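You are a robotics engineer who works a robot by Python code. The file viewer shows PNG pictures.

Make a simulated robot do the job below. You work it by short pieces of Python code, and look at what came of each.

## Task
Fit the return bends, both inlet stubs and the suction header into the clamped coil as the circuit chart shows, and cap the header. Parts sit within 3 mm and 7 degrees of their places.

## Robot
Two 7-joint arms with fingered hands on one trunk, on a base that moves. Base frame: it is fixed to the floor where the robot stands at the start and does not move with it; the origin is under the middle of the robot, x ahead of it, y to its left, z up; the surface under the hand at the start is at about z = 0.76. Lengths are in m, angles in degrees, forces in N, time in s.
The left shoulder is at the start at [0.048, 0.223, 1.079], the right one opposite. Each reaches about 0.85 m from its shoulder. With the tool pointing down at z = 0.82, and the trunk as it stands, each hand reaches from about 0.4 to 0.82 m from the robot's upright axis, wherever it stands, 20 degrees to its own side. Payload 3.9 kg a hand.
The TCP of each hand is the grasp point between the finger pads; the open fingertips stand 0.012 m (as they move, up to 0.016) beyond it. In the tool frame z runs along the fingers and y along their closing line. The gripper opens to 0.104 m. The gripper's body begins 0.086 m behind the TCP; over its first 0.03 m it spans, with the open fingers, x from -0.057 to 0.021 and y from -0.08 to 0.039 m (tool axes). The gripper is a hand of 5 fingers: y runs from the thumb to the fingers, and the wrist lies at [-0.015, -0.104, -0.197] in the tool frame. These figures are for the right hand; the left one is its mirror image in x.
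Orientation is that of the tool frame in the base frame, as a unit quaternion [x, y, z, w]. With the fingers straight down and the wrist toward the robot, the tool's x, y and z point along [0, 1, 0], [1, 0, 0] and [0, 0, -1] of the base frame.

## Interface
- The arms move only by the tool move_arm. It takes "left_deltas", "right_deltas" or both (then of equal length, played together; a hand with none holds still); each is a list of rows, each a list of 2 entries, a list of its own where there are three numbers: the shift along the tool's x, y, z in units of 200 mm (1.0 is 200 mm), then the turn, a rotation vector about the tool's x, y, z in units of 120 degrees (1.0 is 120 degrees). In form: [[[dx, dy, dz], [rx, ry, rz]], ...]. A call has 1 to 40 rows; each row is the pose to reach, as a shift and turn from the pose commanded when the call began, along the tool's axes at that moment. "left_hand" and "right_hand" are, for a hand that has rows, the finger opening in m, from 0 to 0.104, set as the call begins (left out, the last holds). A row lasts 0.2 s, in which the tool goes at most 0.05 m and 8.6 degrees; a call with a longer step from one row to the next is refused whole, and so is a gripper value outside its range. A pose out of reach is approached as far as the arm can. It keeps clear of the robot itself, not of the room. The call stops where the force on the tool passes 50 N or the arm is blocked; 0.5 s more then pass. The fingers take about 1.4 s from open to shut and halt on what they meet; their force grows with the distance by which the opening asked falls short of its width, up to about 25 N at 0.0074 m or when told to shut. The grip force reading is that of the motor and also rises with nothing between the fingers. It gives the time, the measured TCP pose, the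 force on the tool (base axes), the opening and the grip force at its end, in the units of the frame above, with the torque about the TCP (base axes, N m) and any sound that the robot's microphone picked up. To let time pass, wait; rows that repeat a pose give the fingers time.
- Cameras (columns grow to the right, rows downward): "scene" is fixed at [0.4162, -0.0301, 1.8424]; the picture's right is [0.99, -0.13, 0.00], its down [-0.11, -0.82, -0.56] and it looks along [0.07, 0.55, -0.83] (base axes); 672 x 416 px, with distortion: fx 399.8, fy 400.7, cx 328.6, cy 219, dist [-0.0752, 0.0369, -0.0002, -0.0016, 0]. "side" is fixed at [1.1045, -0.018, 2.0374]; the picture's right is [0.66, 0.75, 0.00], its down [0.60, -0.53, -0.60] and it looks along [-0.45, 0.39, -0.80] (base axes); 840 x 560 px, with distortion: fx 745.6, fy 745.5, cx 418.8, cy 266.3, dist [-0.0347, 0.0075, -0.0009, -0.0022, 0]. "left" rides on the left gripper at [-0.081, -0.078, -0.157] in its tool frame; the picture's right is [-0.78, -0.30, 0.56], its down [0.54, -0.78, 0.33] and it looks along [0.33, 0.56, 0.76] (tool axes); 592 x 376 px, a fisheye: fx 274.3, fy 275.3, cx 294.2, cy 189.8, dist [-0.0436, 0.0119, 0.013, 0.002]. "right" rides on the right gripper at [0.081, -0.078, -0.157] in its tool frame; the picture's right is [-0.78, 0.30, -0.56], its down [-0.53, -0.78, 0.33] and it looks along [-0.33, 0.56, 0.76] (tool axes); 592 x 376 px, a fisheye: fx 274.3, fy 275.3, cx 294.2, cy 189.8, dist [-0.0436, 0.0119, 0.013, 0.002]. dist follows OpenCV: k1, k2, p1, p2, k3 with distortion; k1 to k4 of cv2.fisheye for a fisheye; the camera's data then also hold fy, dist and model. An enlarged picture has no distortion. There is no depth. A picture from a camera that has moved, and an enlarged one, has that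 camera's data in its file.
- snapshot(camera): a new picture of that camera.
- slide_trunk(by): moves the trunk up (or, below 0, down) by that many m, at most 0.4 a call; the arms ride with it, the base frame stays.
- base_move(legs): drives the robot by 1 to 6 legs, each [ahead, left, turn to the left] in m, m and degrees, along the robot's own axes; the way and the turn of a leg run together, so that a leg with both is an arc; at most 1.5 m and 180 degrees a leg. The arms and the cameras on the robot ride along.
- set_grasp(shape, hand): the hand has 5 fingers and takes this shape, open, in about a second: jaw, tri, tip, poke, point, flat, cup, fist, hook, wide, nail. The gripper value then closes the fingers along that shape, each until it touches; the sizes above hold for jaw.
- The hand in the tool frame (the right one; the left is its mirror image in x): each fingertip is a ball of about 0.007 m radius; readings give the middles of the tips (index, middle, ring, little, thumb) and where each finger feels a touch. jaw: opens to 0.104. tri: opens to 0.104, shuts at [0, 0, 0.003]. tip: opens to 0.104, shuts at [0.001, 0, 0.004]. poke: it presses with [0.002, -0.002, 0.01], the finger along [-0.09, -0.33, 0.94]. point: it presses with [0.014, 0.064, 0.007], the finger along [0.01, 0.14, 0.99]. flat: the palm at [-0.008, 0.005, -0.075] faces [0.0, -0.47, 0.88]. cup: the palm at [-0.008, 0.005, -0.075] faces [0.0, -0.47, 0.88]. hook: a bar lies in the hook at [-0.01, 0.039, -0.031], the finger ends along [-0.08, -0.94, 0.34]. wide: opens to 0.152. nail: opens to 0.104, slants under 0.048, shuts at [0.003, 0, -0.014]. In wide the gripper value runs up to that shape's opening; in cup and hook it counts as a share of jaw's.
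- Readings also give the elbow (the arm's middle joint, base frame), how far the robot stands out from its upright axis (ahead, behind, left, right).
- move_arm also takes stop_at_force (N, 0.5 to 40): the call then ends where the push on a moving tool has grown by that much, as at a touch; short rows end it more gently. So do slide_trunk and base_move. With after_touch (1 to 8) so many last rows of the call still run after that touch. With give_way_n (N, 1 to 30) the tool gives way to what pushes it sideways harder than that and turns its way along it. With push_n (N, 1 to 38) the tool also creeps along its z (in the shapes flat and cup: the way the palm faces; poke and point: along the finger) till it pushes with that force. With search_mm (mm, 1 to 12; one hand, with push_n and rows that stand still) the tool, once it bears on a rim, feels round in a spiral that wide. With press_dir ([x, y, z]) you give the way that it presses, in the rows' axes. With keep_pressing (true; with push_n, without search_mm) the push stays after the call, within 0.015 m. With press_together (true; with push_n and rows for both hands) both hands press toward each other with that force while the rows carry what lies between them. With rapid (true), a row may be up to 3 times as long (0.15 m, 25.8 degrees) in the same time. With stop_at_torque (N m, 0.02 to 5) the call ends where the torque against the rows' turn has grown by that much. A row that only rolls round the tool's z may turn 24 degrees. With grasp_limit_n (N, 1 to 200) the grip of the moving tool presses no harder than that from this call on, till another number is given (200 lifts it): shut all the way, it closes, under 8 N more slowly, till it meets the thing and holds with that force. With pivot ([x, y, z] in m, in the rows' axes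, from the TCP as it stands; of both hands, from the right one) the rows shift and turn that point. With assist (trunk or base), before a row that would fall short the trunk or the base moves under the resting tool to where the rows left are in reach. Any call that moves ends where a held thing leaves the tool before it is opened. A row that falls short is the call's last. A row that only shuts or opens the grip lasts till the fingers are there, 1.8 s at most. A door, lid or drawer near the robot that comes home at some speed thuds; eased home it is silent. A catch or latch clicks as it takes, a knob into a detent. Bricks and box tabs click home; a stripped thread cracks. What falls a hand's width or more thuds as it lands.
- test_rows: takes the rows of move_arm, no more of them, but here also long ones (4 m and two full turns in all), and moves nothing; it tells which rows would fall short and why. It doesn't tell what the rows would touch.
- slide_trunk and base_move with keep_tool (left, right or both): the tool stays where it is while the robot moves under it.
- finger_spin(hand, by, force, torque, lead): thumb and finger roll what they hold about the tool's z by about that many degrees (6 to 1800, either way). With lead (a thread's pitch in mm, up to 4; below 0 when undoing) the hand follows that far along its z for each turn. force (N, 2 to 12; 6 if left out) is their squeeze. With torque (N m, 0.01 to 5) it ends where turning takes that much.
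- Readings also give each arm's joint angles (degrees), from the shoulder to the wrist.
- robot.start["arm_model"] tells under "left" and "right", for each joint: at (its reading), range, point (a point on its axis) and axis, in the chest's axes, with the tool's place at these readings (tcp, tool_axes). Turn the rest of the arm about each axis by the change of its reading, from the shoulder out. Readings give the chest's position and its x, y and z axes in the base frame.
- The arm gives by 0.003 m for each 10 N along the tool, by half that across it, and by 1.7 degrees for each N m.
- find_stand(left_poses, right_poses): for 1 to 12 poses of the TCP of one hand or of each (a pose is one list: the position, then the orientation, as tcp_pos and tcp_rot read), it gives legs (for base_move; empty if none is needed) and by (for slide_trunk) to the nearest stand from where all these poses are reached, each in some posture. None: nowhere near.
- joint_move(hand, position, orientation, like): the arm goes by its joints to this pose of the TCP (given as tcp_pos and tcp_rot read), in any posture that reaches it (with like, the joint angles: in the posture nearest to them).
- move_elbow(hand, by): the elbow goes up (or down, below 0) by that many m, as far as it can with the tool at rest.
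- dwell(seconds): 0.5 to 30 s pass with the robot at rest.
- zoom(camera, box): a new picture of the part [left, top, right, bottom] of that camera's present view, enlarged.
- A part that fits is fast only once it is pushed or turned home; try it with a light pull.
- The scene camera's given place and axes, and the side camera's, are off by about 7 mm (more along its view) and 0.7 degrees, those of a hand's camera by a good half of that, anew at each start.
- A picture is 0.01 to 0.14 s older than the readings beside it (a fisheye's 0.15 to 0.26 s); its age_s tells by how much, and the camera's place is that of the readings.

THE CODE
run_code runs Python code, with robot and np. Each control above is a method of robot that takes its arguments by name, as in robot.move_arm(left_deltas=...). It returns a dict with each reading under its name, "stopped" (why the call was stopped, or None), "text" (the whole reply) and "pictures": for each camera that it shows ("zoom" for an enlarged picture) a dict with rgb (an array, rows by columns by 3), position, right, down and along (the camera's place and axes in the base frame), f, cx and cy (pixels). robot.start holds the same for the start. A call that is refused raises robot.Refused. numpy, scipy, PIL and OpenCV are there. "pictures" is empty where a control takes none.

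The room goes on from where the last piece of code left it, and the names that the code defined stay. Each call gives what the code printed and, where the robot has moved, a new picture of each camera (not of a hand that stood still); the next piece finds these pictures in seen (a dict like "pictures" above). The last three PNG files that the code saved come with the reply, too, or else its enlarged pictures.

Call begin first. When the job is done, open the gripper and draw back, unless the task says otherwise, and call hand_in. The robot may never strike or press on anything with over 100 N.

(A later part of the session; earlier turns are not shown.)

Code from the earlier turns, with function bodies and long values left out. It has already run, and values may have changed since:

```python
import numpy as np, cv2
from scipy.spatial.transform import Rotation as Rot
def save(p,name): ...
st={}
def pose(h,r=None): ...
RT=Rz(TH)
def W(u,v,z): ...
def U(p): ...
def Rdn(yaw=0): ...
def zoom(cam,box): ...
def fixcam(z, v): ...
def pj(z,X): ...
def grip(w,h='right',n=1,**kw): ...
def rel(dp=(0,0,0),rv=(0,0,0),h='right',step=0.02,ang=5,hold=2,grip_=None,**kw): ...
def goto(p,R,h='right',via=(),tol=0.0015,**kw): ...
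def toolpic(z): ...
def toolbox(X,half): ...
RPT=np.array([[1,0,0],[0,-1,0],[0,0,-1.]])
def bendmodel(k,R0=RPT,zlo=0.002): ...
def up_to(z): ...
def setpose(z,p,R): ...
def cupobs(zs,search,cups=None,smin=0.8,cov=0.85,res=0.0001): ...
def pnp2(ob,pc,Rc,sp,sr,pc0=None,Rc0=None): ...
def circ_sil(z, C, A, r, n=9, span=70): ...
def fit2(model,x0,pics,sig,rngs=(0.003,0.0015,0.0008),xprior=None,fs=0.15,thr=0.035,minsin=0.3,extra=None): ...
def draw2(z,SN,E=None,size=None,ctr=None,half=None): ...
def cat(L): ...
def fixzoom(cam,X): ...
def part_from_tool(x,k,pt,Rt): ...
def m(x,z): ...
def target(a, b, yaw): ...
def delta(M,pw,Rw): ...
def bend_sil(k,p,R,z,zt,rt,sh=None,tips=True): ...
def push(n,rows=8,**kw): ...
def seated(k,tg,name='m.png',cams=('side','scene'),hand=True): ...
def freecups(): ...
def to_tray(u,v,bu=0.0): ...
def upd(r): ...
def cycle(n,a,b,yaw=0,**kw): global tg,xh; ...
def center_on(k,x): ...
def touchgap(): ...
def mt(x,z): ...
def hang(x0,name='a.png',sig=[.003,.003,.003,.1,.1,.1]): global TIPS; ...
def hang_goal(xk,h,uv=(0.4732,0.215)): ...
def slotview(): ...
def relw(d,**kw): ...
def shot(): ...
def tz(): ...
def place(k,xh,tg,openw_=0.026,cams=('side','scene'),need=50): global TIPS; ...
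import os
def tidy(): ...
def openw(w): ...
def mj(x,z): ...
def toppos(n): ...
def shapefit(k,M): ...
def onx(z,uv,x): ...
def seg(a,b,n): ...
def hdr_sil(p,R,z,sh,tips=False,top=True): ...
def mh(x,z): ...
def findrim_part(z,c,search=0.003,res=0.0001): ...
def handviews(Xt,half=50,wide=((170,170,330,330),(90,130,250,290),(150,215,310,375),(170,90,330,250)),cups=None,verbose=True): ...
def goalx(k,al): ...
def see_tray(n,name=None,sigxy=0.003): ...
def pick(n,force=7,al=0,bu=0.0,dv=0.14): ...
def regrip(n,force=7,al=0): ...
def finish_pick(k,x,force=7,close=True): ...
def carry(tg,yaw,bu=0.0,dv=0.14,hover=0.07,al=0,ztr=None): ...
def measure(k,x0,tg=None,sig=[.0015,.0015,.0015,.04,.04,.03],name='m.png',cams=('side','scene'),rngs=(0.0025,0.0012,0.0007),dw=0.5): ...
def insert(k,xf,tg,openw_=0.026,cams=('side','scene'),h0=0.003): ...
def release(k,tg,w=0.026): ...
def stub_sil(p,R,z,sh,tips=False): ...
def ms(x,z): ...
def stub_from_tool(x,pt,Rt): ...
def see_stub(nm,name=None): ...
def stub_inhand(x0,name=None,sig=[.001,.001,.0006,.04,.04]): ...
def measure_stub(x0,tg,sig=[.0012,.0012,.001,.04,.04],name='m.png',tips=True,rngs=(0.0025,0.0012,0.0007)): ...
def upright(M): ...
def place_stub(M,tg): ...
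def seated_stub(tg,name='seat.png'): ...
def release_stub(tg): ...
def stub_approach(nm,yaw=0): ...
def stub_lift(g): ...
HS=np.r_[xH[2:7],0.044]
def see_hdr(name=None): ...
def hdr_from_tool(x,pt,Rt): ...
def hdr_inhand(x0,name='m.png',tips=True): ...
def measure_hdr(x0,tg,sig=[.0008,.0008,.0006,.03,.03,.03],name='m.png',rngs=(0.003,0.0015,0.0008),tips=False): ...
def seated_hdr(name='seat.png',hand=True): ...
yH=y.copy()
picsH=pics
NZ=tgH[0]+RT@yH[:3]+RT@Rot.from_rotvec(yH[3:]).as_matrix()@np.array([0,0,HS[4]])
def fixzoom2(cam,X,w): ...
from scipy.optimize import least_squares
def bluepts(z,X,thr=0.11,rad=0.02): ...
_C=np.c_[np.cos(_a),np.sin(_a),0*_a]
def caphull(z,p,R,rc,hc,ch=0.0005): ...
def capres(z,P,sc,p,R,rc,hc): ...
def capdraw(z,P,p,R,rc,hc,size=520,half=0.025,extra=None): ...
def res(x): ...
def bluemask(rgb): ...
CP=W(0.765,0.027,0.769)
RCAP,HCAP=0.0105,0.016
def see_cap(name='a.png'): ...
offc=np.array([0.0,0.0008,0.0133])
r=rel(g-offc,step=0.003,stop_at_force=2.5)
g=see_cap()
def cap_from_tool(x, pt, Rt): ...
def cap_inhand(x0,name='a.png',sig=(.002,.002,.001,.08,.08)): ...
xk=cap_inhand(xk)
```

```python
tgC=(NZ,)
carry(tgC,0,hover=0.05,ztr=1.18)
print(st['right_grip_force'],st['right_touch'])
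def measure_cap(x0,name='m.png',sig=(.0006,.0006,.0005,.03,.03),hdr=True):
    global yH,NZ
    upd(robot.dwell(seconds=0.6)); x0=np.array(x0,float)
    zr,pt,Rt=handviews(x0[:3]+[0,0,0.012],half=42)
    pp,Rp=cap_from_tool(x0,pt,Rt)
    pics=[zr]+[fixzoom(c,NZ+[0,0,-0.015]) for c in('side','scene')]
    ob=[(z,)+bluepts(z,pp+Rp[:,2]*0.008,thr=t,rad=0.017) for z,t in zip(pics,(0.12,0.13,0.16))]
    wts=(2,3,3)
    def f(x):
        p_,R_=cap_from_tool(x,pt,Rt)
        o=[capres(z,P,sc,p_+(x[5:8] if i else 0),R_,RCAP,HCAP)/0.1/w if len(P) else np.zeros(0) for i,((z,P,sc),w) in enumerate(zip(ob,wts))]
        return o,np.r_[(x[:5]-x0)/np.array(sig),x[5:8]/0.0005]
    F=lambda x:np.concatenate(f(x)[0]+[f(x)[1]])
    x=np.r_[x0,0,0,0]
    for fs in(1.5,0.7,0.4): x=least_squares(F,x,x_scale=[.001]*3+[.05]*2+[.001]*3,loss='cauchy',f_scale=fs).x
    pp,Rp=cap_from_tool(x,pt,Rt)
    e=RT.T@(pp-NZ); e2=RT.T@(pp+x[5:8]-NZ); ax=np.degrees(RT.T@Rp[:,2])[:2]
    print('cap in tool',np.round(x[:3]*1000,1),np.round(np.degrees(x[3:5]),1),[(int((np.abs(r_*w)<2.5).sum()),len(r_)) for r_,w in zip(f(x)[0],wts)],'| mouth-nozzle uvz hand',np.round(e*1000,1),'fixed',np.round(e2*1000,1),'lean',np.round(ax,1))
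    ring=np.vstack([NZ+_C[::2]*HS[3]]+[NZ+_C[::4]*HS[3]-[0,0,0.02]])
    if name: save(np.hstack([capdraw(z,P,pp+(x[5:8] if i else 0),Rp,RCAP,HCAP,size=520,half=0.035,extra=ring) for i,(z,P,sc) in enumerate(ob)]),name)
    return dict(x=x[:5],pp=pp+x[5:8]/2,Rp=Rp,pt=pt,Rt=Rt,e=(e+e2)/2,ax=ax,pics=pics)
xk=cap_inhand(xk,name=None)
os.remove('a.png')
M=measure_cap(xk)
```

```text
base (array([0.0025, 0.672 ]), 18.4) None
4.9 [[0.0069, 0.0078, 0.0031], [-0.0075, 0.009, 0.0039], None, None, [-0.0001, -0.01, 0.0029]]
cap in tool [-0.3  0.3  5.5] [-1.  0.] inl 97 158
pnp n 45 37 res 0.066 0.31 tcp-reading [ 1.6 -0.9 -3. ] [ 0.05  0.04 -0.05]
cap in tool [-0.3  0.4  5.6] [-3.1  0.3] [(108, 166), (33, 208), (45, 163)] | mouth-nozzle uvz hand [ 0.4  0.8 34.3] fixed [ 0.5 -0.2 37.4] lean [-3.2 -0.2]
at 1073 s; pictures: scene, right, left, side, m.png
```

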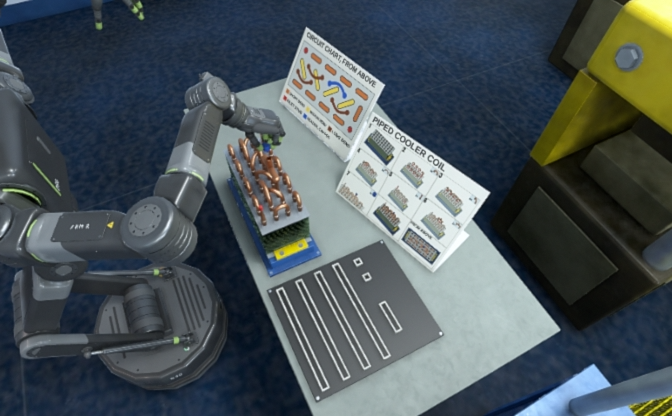

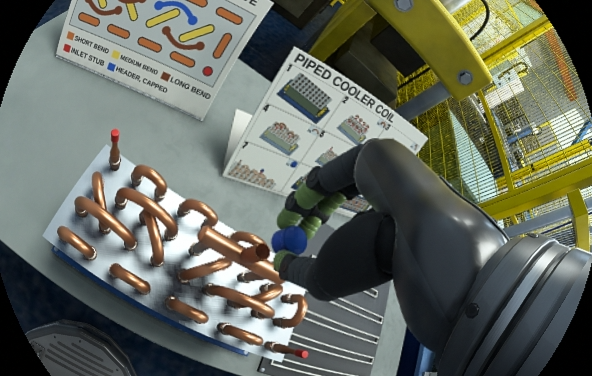

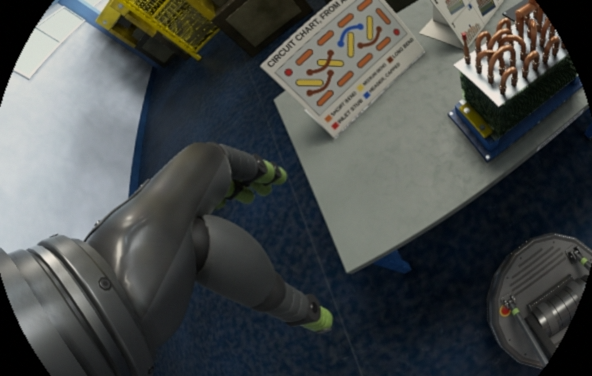

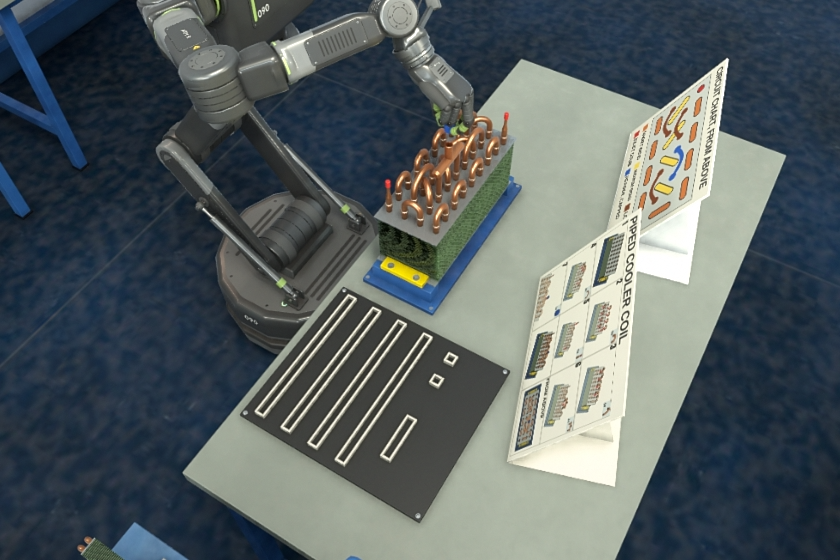

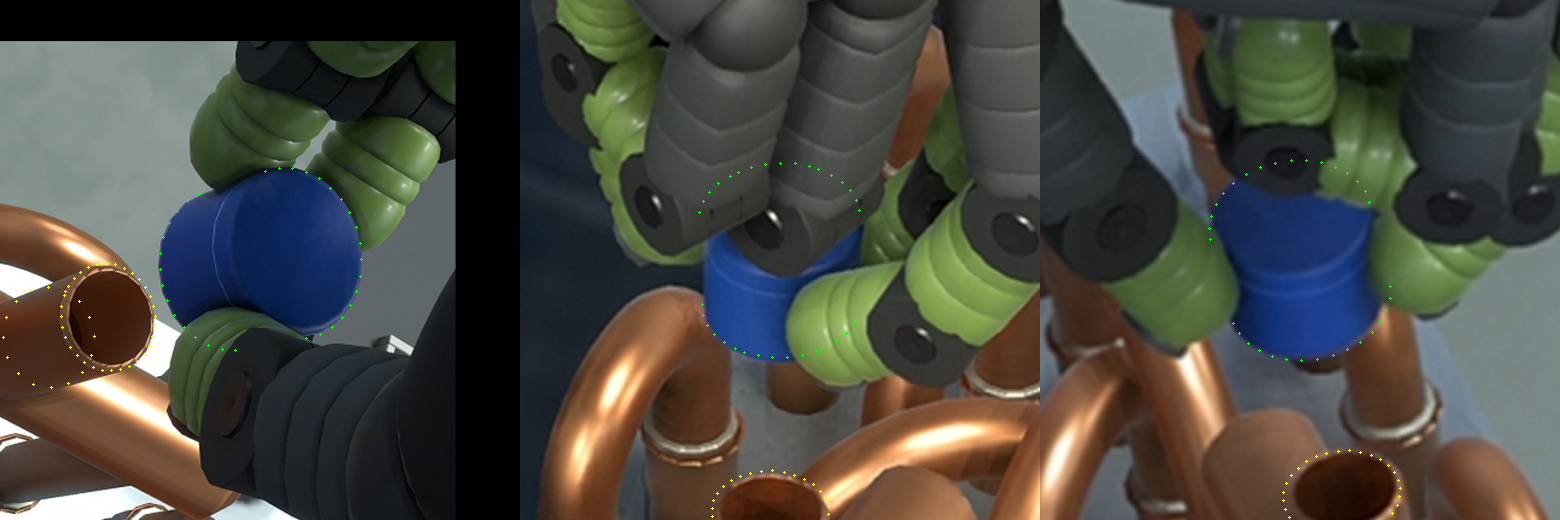

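```python
from scipy.ndimage import map_coordinates
def holepts(z,C,r0=0.0067,rng=0.0012):
    g=cv2.GaussianBlur(z['rgb'].astype(np.float32).mean(2),(0,0),0.6); g=np.log(g+15)
    rr=np.linspace(r0-rng,r0+rng,41); out=[]
    for a in np.linspace(0,2*np.pi,48,endpoint=False):
        d=np.array([np.cos(a),np.sin(a),0]); q=pj(z,C+rr[:,None]*d)
        v=map_coordinates(g,[q[:,1],q[:,0]],order=1); dv=np.gradient(v); k=np.argmax(dv[2:-2])+2
        if dv[k]>0.01: out.append(q[k])
    return np.array(out)
def rayplane(z,q,zz):
    d=np.c_[(q[:,0]-z['cx'])/z['f'],(q[:,1]-z['cy'])/z['f'],np.ones(len(q))]@np.array([z['right'],z['down'],z['along']])
    return z['position']+d*((zz-z['position'][2])/d[:,2])[:,None]
chk=rayplane(picsH[1],pj(picsH[1],NZ[None]),NZ[2]); print('chk',np.round((chk-NZ)*1000,3))
N1=NZ-[0,0,0.0005]; r1=0.0067
for it in range(3):
    Q=[holepts(z,N1,r1,rng=[0.0012,0.0008,0.0006][it]) for z in picsH]
    f=lambda x:np.concatenate([(np.linalg.norm(rayplane(z,q,x[2])[:,:2]-x[:2],axis=1)-x[3])*1000 for z,q in zip(picsH,Q)])
    s=least_squares(f,np.r_[N1,r1],x_scale=0.001,loss='soft_l1',f_scale=0.08); N1=s.x[:3]; r1=s.x[3]
    print(np.round(U(N1),5),round(r1,5),[len(q) for q in Q],np.round(np.median(np.abs(s.fun)),3))
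for z,q in zip(picsH,Q):
    s=least_squares(lambda x:(np.linalg.norm(rayplane(z,q,N1[2])[:,:2]-x[:2],axis=1)-x[2])*1000,np.r_[N1[:2],r1],x_scale=0.001,loss='soft_l1',f_scale=0.08)
    print(np.round((RT.T@np.r_[s.x[:2]-N1[:2],0])*1000,2),round(s.x[2],5))
ims=[]
for z,q in zip(picsH,Q):
    ims.append(capdraw(z,None,N1-[0,0,0.0001],np.eye(3),r1,0.0002,size=520,half=0.014,extra=N1+_C[::2]*HS[3]))
save(np.hstack(ims),'m.png')
```

```text
chk [[-0.  0. -0.]]
[0.5667 0.5441 1.0651] 0.00673 [48, 48, 48] 0.164
[0.5668 0.544  1.0651] 0.00672 [48, 48, 48] 0.18
[0.5668 0.544  1.0651] 0.00673 [48, 48, 48] 0.181
[-0.18  0.01  0.  ] 0.0068
[-0.   -0.16  0.  ] 0.00668
[0.39 0.32 0.  ] 0.00663
at 1073 s; pictures: m.png
```

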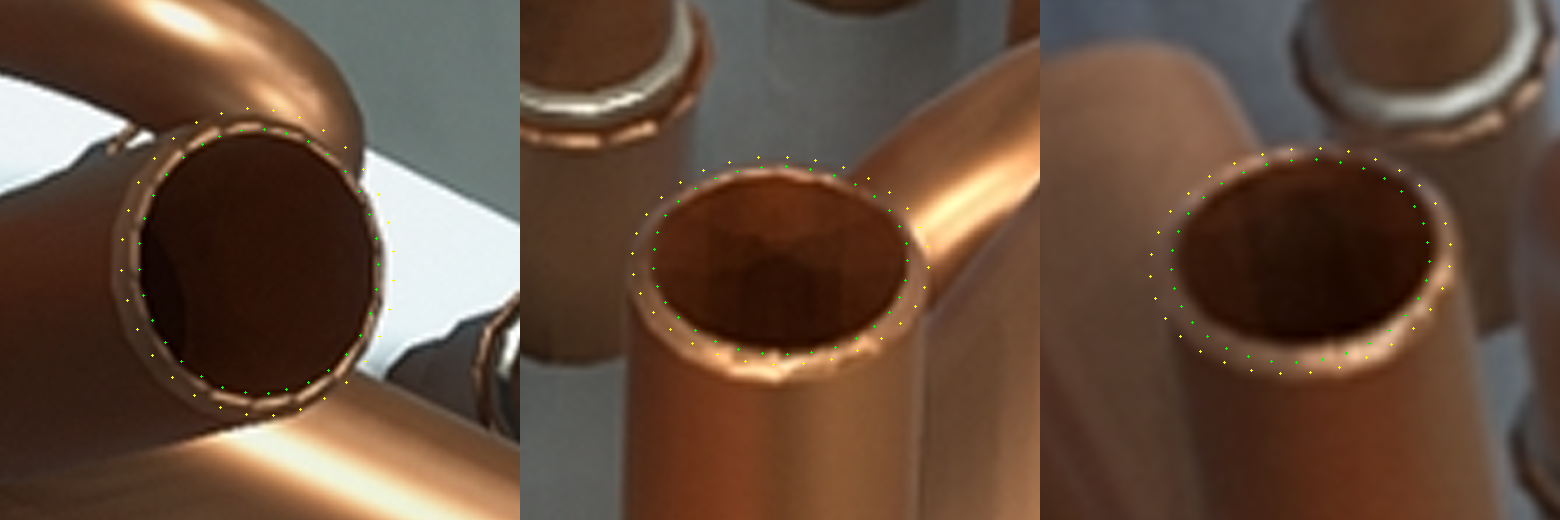

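```python
NZ=N1.copy()
_cupobs0=cupobs
def cupobs(zs,search,cups=None,**kw):
    if cups is not None and len(cups)==0: return []
    return _cupobs0(zs,search,cups,**kw)
VOFF={'side':RT@np.array([0,-0.00016,0]),'scene':RT@np.array([0.00039,0.00032,0])}
def unocc(z,P,sc,c,fixed):
    # drop outline points that border a finger (green pad or dark grey shell)
    if len(P)==0: return P
    d=P-c; d/=np.linalg.norm(d,axis=1)[:,None]; q=P+d*max(3,0.0008*sc)
    f=cv2.GaussianBlur(z['rgb'].astype(np.float32),(0,0),1.0)
    v=np.stack([map_coordinates(f[...,k],[q[:,1],q[:,0]],order=1,mode='nearest') for k in range(3)],1)
    green=(v[:,1]>v[:,2]*1.15)&(v[:,1]>v[:,0]*1.02); grey=(v.max(1)-v.min(1)<22)&(v.mean(1)<95)
    if fixed: return P[~(green|grey)]
    return P
def measure_cap(x0,name='m.png',sig=(.0006,.0006,.0005,.02,.02)):
    upd(robot.dwell(seconds=0.6)); x0=np.array(x0,float)
    zr,pt,Rt=handviews(x0[:3]+[0,0,0.012],half=42)
    pp,Rp=cap_from_tool(x0,pt,Rt); pics=[zr]
    for c in('side','scene'):
        z=fixzoom(c,NZ+[0,0,-0.005]); z['position']=z['position']-VOFF[c]; pics.append(z)
    ob=[]
    for i,(z,t) in enumerate(zip(pics,(0.12,0.11,0.12))):
        P,sc=bluepts(z,pp+Rp[:,2]*0.008,thr=t,rad=0.017)
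        P=unocc(z,P,sc,pj(z,(pp+Rp[:,2]*0.008)[None])[0],i>0)
        if len(P): P=P[np.abs(capres(z,P,sc,pp,Rp,RCAP,HCAP))<(0.9 if i==0 else 2.0)]
        ob.append((z,P,sc))
    wts=(2,2.5,2.5)
    def f(x):
        p_,R_=cap_from_tool(x,pt,Rt)
        o=[capres(z,P,sc,p_+(x[5:8] if i else 0),R_,RCAP,HCAP)/0.1/w if len(P) else np.zeros(0) for i,((z,P,sc),w) in enumerate(zip(ob,wts))]
        return o,np.r_[(x[:5]-x0)/np.array(sig),x[5:8]/0.0005]
    def F(x,fs):
        o,pr=f(x); o=np.concatenate(o); return np.r_[np.sign(o)*fs*np.sqrt(np.log1p((o/fs)**2)),pr]
    x=np.r_[x0,0,0,0]
    for fs in(2,1,0.5): x=least_squares(F,x,x_scale=[.001]*3+[.05]*2+[.001]*3,args=(fs,)).x
    pp,Rp=cap_from_tool(x,pt,Rt)
    e=RT.T@(pp-NZ); e2=RT.T@(pp+x[5:8]-NZ); ax=np.degrees(RT.T@Rp[:,2])[:2]
    print('cap in tool',np.round(x[:3]*1000,1),np.round(np.degrees(x[3:5]),1),[(int((np.abs(r_*w)<2.5).sum()),len(r_)) for r_,w in zip(f(x)[0],wts)],'| mouth-nozzle uvz hand',np.round(e*1000,1),'fixed',np.round(e2*1000,1),'lean',np.round(ax,1))
    ring=np.vstack([NZ+_C[::2]*HS[3]-[0,0,0.001]]+[NZ+_C[::4]*HS[3]-[0,0,0.02]])
    if name: save(np.hstack([capdraw(z,P,pp+(x[5:8] if i else 0),Rp,RCAP,HCAP,size=520,half=0.03,extra=ring) for i,(z,P,sc) in enumerate(ob)]),name)
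    return dict(x=x[:5],pp=pp+x[5:8]/2,Rp=Rp,pt=pt,Rt=Rt,e=(e+e2)/2,ax=ax,pics=pics)
M=measure_cap(xk)
dp,rv=delta(M,NZ+[0,0,0.009],M['Rp']); r=rel(dp,step=0.006,stop_at_force=2); assert not r['stopped']
M=measure_cap(M['x'])
```

```text
pnp n 0 36 res 0.047 0.24 tcp-reading [ 1.5 -0.7 -3.2] [ 0.03  0.   -0.05]
cap in tool [-0.1  0.2  5.3] [-1.4 -0.4] [(102, 134), (39, 46), (13, 28)] | mouth-nozzle uvz hand [-0.2  0.9 34.2] fixed [-0.2  1.6 34.8] lean [-1.6  0.5]
pnp n 0 36 res 0.054 0.31 tcp-reading [-0.3 -0.6 -1.8] [ 0.03  0.07 -0.05]
cap in tool [-0.1  0.1  5.2] [-1.8 -0.1] [(110, 134), (64, 70), (32, 49)] | mouth-nozzle uvz hand [-0.2  1.   8.3] fixed [0.2 1.3 9.2] lean [-1.9  0.3]
at 1076 s; pictures: scene, right, side, m.png
```

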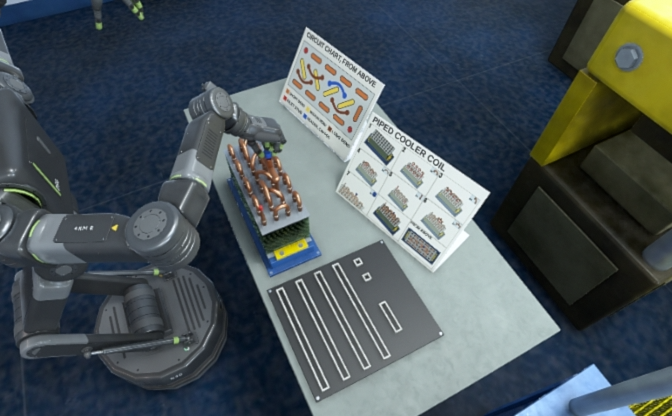

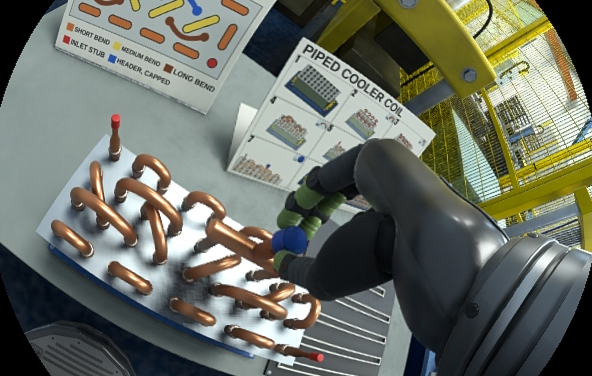

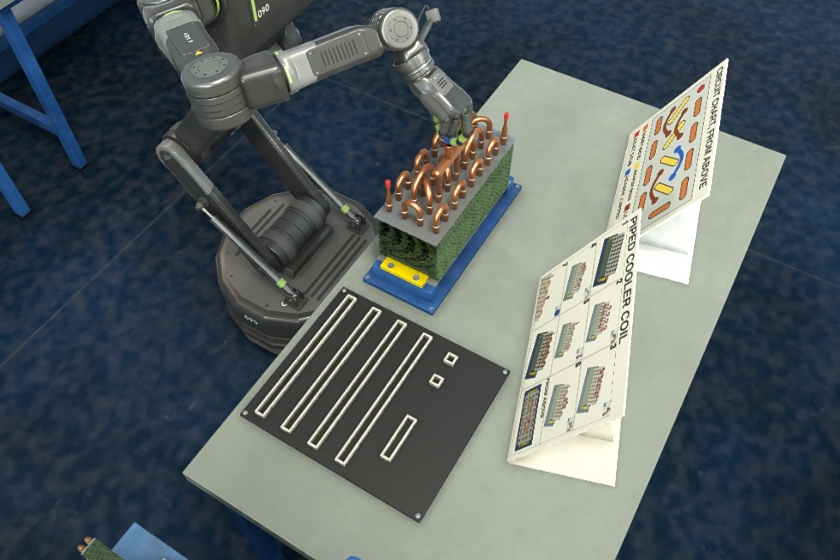

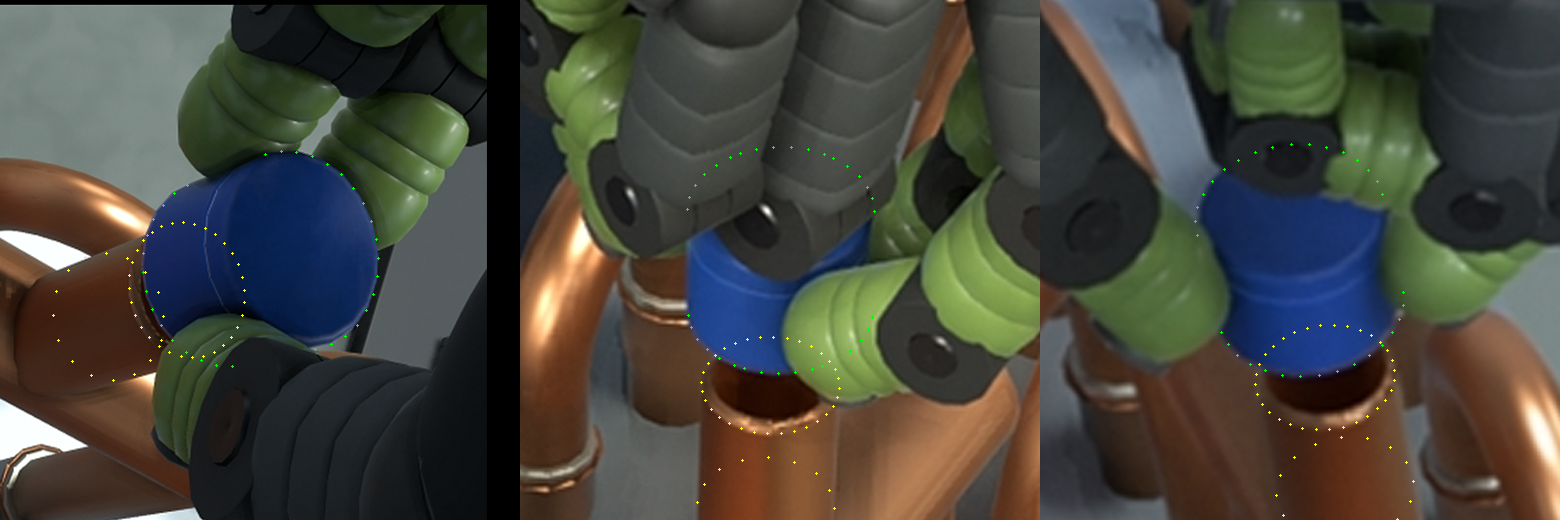

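```python
dp,rv=delta(M,NZ+[0,0,0.005],upright(M)); r=rel(dp*0.85,rv*0.8,step=0.002,ang=0.7,stop_at_force=2); assert not r['stopped']
M=measure_cap(M['x'])
for i in range(8):
    if np.hypot(*M['e'][:2])<0.00045 and M['e'][2]<0.004: break
    dp,rv=delta(M,NZ+[0,0,0.0025],M['Rp']); r=rel(dp*0.7,step=0.0015,stop_at_force=2); assert not r['stopped']
    M=measure_cap(M['x'])
print(st['right_grip_force'],st['right_touch'],st['right_mean force'])
```

```text
pnp n 0 38 res 0.057 0.23 tcp-reading [-0.8 -1.1 -1.7] [ 0.02 -0.03  0.03]
cap in tool [-0.1  0.1  5.2] [-1.6 -0.9] [(103, 133), (61, 62), (41, 61)] | mouth-nozzle uvz hand [-1.3  0.1  4.9] fixed [-1.   0.3  5.6] lean [-0.1  0.5]
pnp n 0 39 res 0.05 0.27 tcp-reading [ 0.4  0.2 -1.2] [ 0.06 -0.04  0.03]
cap in tool [-0.   0.1  5.1] [-1.6 -1.4] [(102, 133), (61, 63), (30, 54)] | mouth-nozzle uvz hand [-0.6 -0.5  2.9] fixed [-0.3 -0.3  3.7] lean [-0.  1.]
pnp n 0 39 res 0.056 0.29 tcp-reading [-0.7  0.3 -1.3] [0.01 0.05 0.03]
cap in tool [0.1 0.  4.9] [-2.  -1.8] [(103, 134), (53, 61), (39, 55)] | mouth-nozzle uvz hand [-0.4 -0.3  2.3] fixed [-0.1 -0.   3.1] lean [-0.4  1.4]
5.0 [[0.0063, 0.0083, 0.0025], [-0.0073, 0.0083, 0.0039], None, None, [-0.0005, -0.0106, 0.0026]] [-0.61, -0.01, -0.49]
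at 1081 s; pictures: scene, right, side, m.png
```

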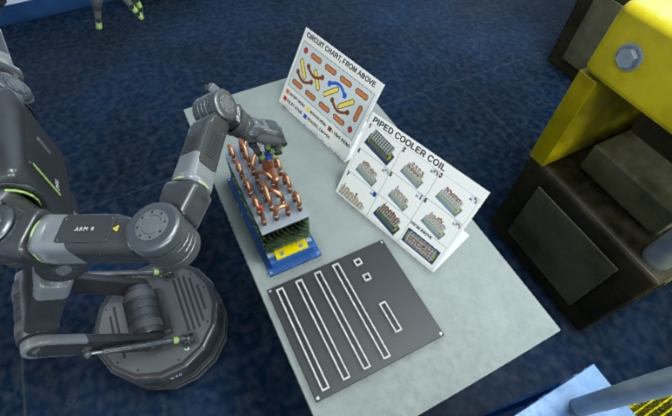

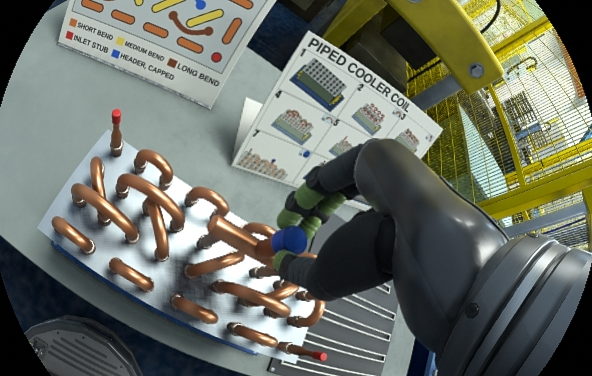

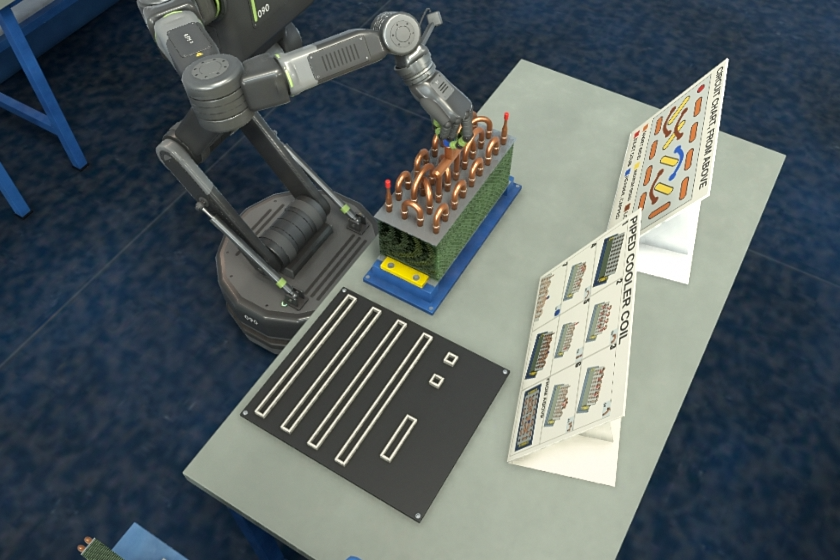

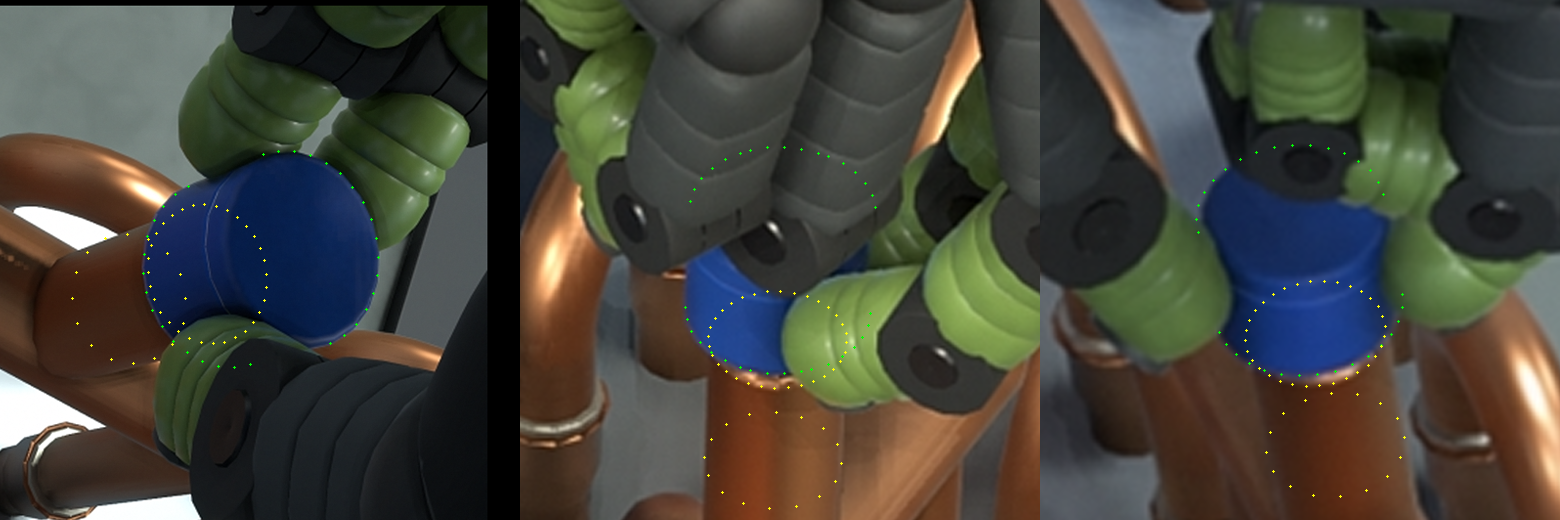

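```python
p0=pose('right')[0]
r=relw([0,0,-(M['e'][2]+0.012+0.002)],step=0.0015,stop_at_force=2,hold=0)
print(np.round(RT.T@(pose('right')[0]-p0)*1000,1),r['right_force'],[l for l in r['text'].split('\n') if 'sound' in l.lower() or 'click' in l.lower()])
M=measure_cap(M['x'])
print(st['right_grip_force'],st['right_touch'],st['right_mean force'])
```

```text
[ -0.5   1.2 -16.5] [0.2, 0.2, 1.8] []
pnp n 0 35 res 0.042 0.29 tcp-reading [-0.  -0.5 -0.5] [0.01 0.02 0.03]
cap in tool [-0.3  0.   4.6] [-2.2 -2.7] [(102, 126), (52, 55), (34, 51)] | mouth-nozzle uvz hand [ -0.3  -0.4 -13.1] fixed [  0.   -0.1 -12.3] lean [-0.8  2.2]
4.9 [[0.0058, 0.0072, 0.0039], [-0.0068, 0.0094, 0.0037], None, None, [-0.0008, -0.0101, 0.003]] [0.42, -0.37, 1.67]
at 1085 s; pictures: scene, right, side, m.png
```

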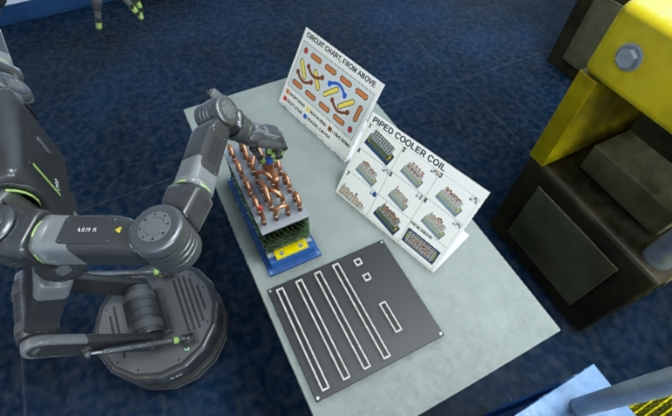

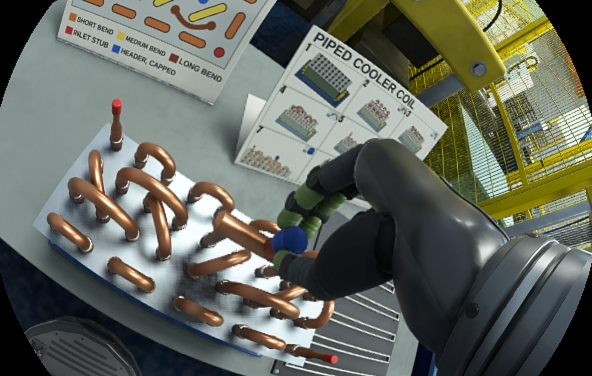

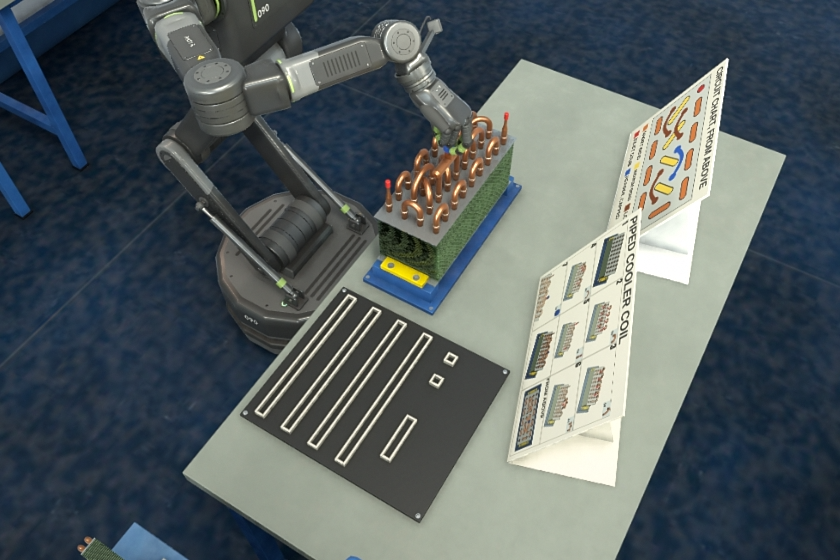

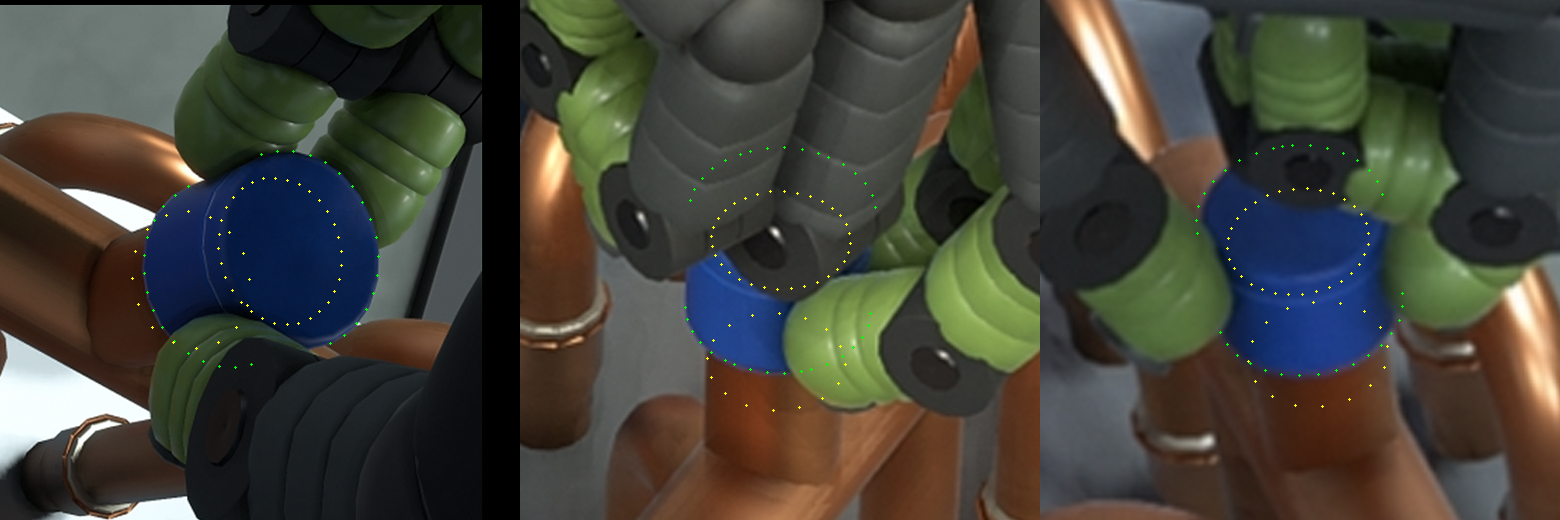

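```python
grip(0.0,grasp_limit_n=14); upd(robot.dwell(seconds=0.6)); print(st['right_grip_force'],st['right_touch'],st['right_mean force'])
r=push(7,rows=10)
M=measure_cap(M['x'],sig=(.0006,.0006,.001,.02,.02))
print(st['right_grip_force'],st['right_touch'],st['right_mean force'])
```

```text
10.0 [[0.0067, 0.0084, 0.0035], [-0.0068, 0.0088, 0.0037], None, None, [-0.0014, -0.009, 0.002]] [0.5, -0.82, 1.27]
push 7 moved [-0.  -0.1  0.2] F [0.4, 0.0, 7.0] [0.61, -0.32, 5.57] w 0.0127 None ["right joints allow a turn about the tool's z of: [120.0, -40.0]"]
pnp n 0 34 res 0.055 0.22 tcp-reading [ 0.2  0.3 -2. ] [ 0.07 -0.   -0.15]
cap in tool [-0.8 -0.2  3. ] [-2.7 -2.1] [(37, 52), (52, 53), (35, 50)] | mouth-nozzle uvz hand [ -0.2  -0.4 -13. ] fixed [  0.1  -0.1 -12.5] lean [-1.5  1.5]
14.0 [[0.0062, 0.0081, 0.0029], [-0.0077, 0.0087, 0.004], None, None, [-0.0009, -0.0096, 0.0022]] [-0.23, 0.33, 7.65]
at 1089 s; pictures: scene, side, m.png
```

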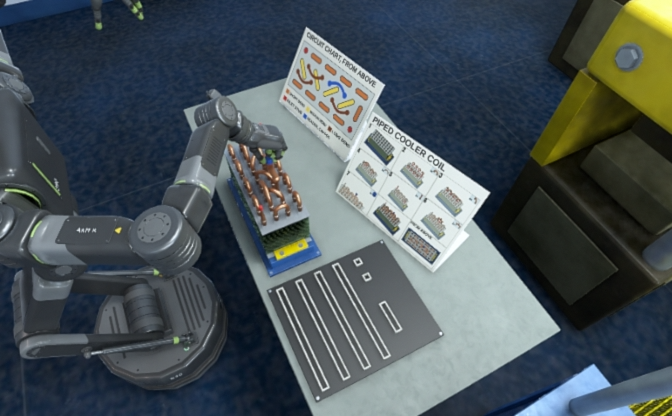

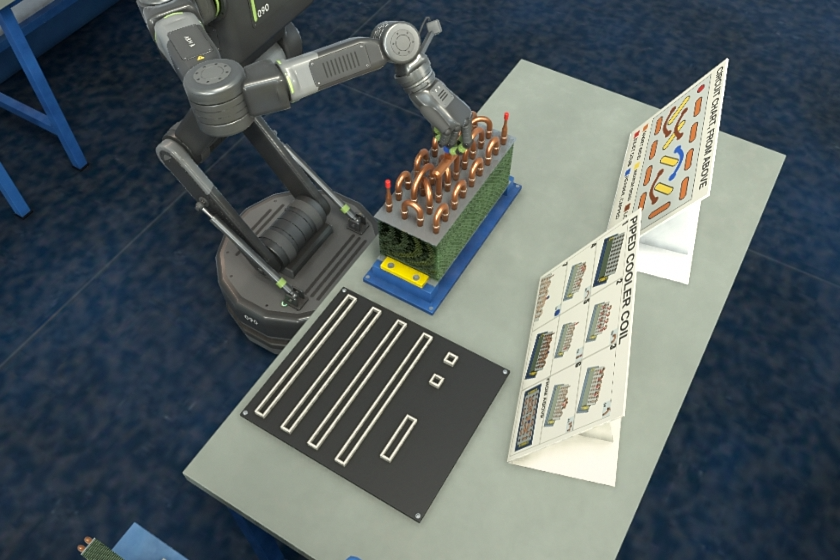

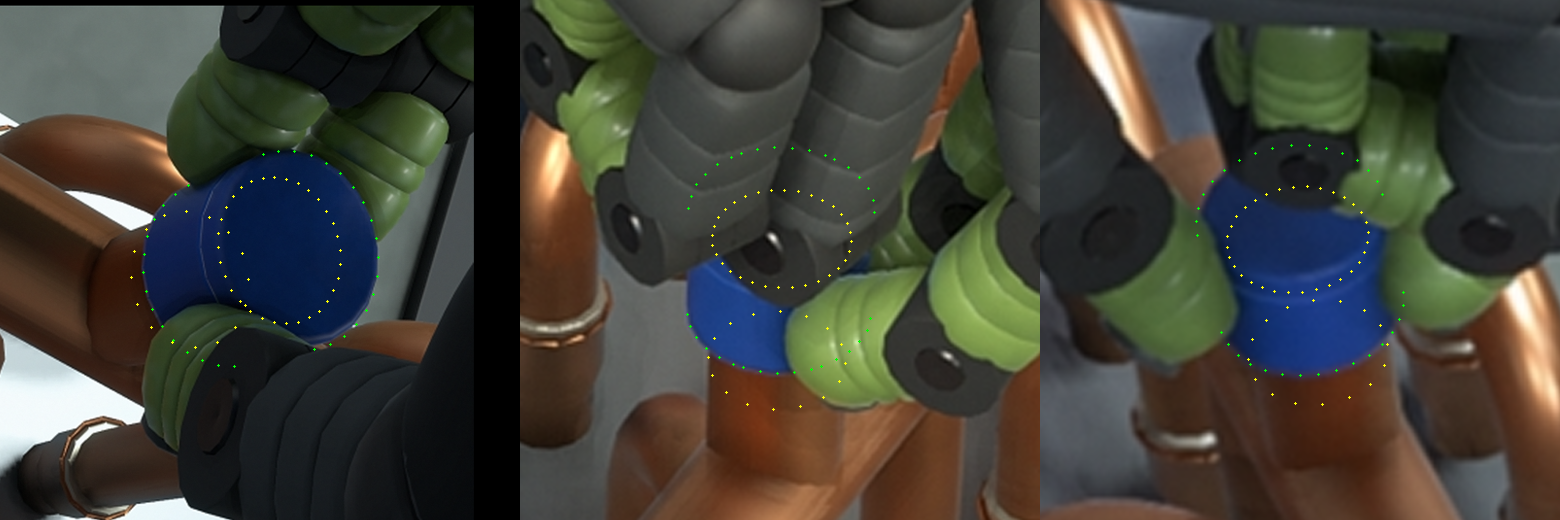

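```python
relw([0,0,0.0015],step=0.001); upd(robot.dwell(seconds=0.5)); print(st['right_mean force'])
grip(0.025,grasp_limit_n=7); upd(robot.dwell(seconds=0.8)); print(st['right_gripper_width'],st['right_touch'],st['right_mean force'])
openw(0.038)
relw([0,0,0.06],step=0.01); upd(robot.dwell(seconds=1))
def seated_cap(name='m.png',hand=True):
    pics=[]
    if hand:
        p,R=pose('right'); zr,pt,Rt=handviews(R.T@(NZ-p),half=34,verbose=False); pics=[zr]
    for c in('side','scene'):
        z=fixzoom(c,NZ+[0,0,-0.005]); z['position']=z['position']-VOFF[c]; pics.append(z)
    ob=[(z,)+bluepts(z,NZ-[0,0,0.004],thr=0.115,rad=0.017) for z in pics]
    def pr(y): return NZ+RT@y[:3],RT@Rot.from_rotvec([y[3],y[4],0]).as_matrix()
    f=lambda y:np.concatenate([capres(z,P,sc,*pr(y),RCAP,HCAP)/0.1 for z,P,sc in ob])
    y=np.array([0,0,-0.0125,0,0])
    for fs in(5,2,1): y=least_squares(f,y,x_scale=[.001]*3+[.05]*2,loss='cauchy',f_scale=fs).x
    print('cap mouth - nozzle top uvz',np.round(y[:3]*1000,1),'tilt',np.round(np.degrees(y[3:]),1),'inl',(np.abs(f(y))<2.5).sum(),len(f(y)))
    if name: save(np.hstack([capdraw(z,P,*pr(y),RCAP,HCAP,size=520,half=0.03) for z,P,sc in ob]),name)
    return y
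yc=seated_cap()
y,pics=seated_hdr()
```

```text
[0.27, 0.5, 4.9]
SOUND: heard: snap
0.0244 [None, None, None, None, None] [0.1, -0.19, -0.05]
cap mouth - nozzle top uvz [  0.4  -0.2 -12.6] tilt [-2.  -2.1] inl 401 554
hdr seated: off uvz [-0.2  0.5 -1.2] rot uvz [-0.4 -0.1  0.1] [30, 43, 20] [21, 34, 10] 0.15
at 1097 s; pictures: scene, right, side, m.png, seat.png
```

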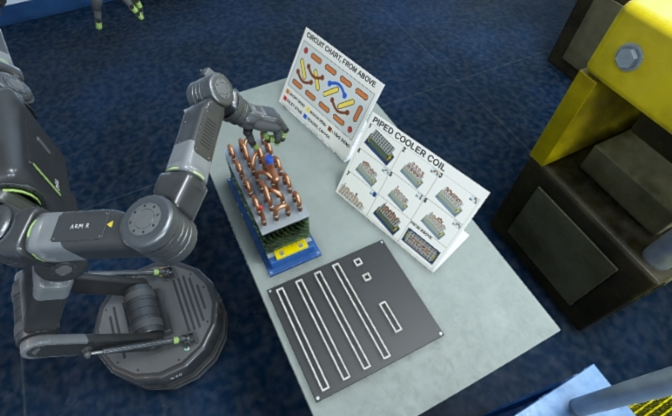

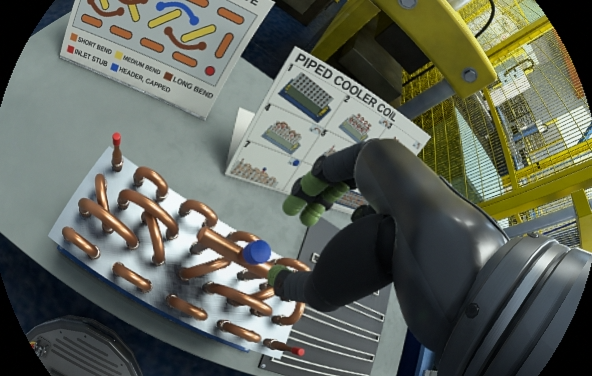

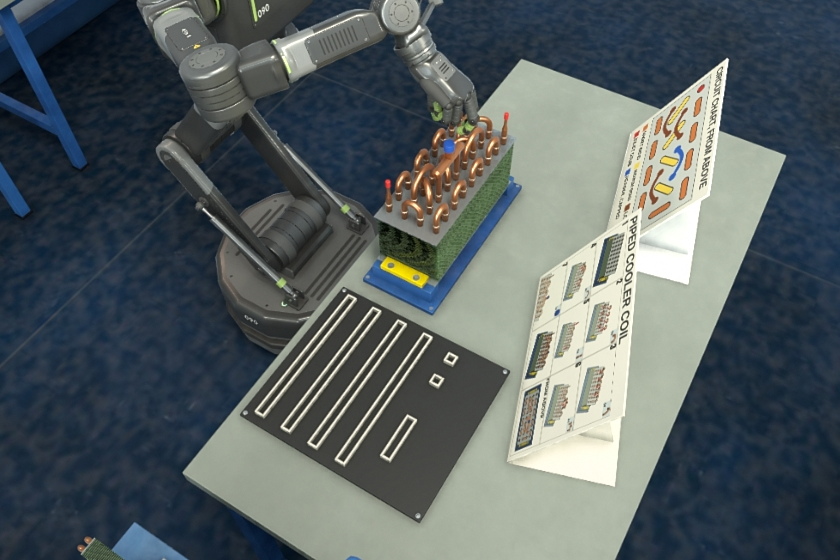

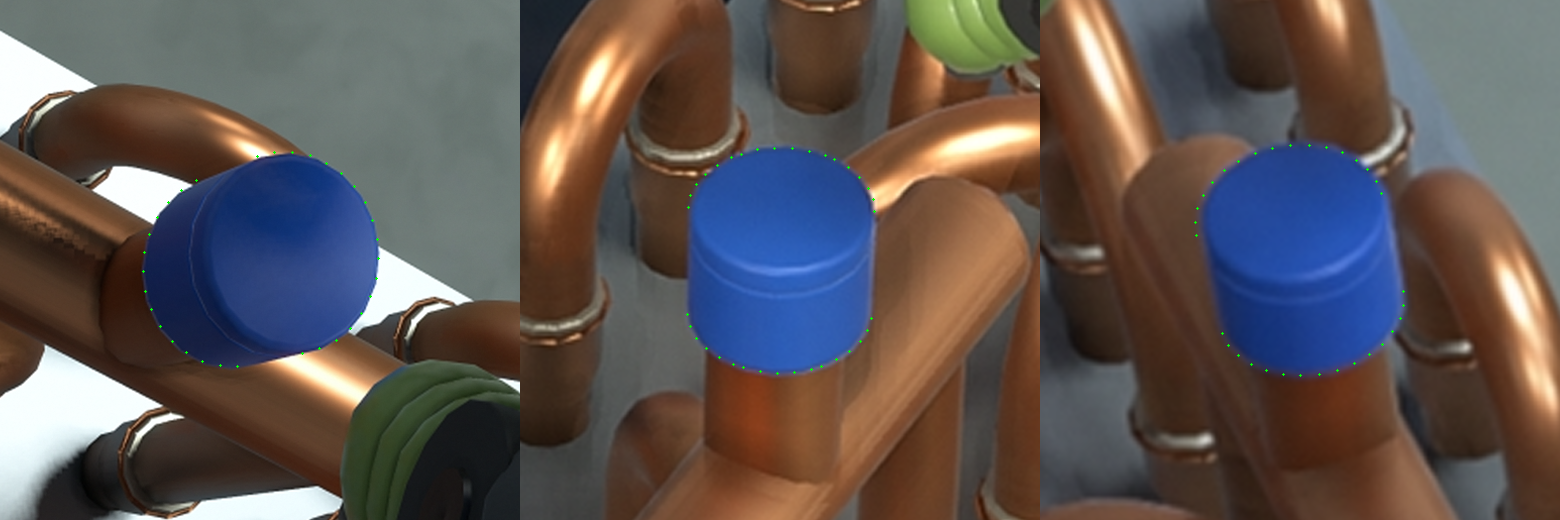

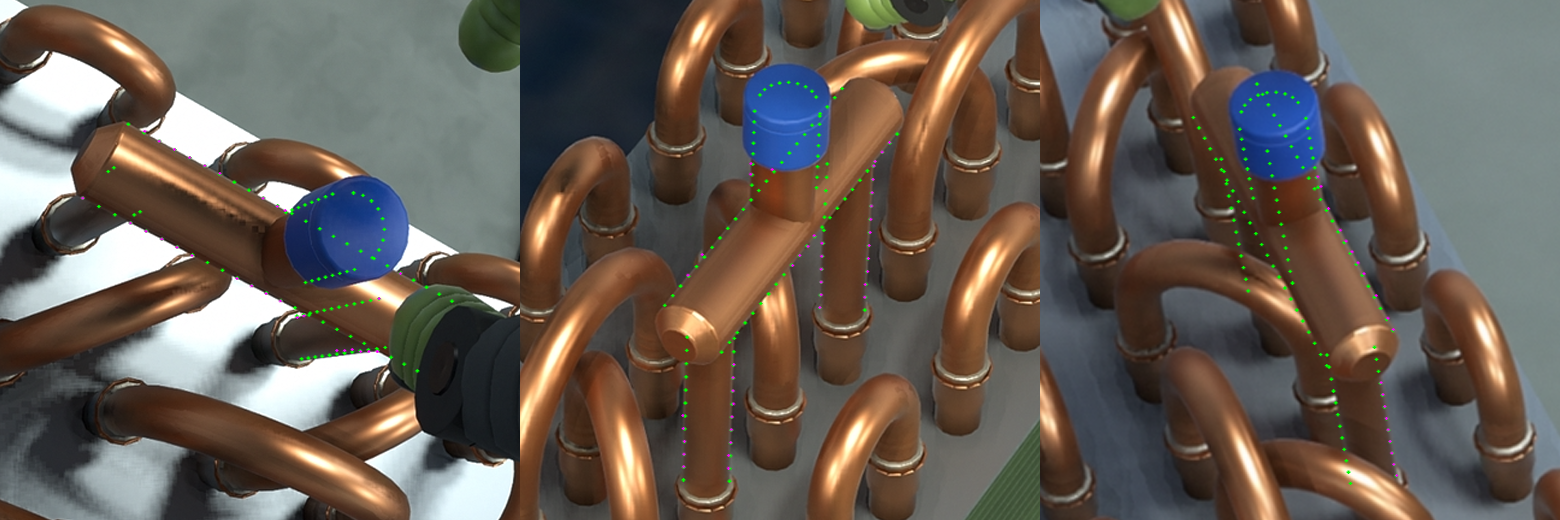

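```python
def to_cap(gap):
    upd(robot.dwell(seconds=0.5)); p,R=pose('right')
    zr,pt,Rt=handviews(R.T@(NZ-p),half=34,verbose=False)
    mid=NZ+RT@yc[:3]+[0,0,0.008]
    g=Rt.T@(mid-pt); print('cap middle in tool',np.round(g*1000,1),'tool tilt',np.round(np.degrees(Rt[2,:2]),1))
    return g-np.array([-0.0001,0.0005,0.0052+gap])
assert st['right_gripper_width']>0.034
p,R=pose('right'); goto(p,Rdn(0),tol=0.003)
d=to_cap(0.02); r=rel(d,step=0.008,stop_at_force=2); assert not r['stopped']
d=to_cap(0.0); r=rel(d,step=0.004,stop_at_force=2); assert not r['stopped']
for i in range(4):
    d=to_cap(0.0)
    if np.abs(d[:2]).max()<0.0006 and abs(d[2])<0.0012: break
    rel(d*0.7,step=0.002,stop_at_force=2)
grip(0.027,grasp_limit_n=6); upd(robot.dwell(seconds=0.5)); print(st['right_gripper_width'],st['right_touch'])
```

```text
cap middle in tool [-1.7  1.2 60.3] tool tilt [-0.1 -0.3]
cap middle in tool [-0.2  0.5 24.2] tool tilt [-0.1 -0.3]
cap middle in tool [0.7 0.8 6.3] tool tilt [-0.1 -0.3]
cap middle in tool [0.7 0.8 4.6] tool tilt [-0.1 -0.3]
cap middle in tool [-0.3  0.2  5. ] tool tilt [-0.1 -0.3]
0.0262 [None, None, None, None, None]
at 1107 s; pictures: scene, right, side, 2362_zoom.png, 2363_zoom.png, 2364_zoom.png
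```

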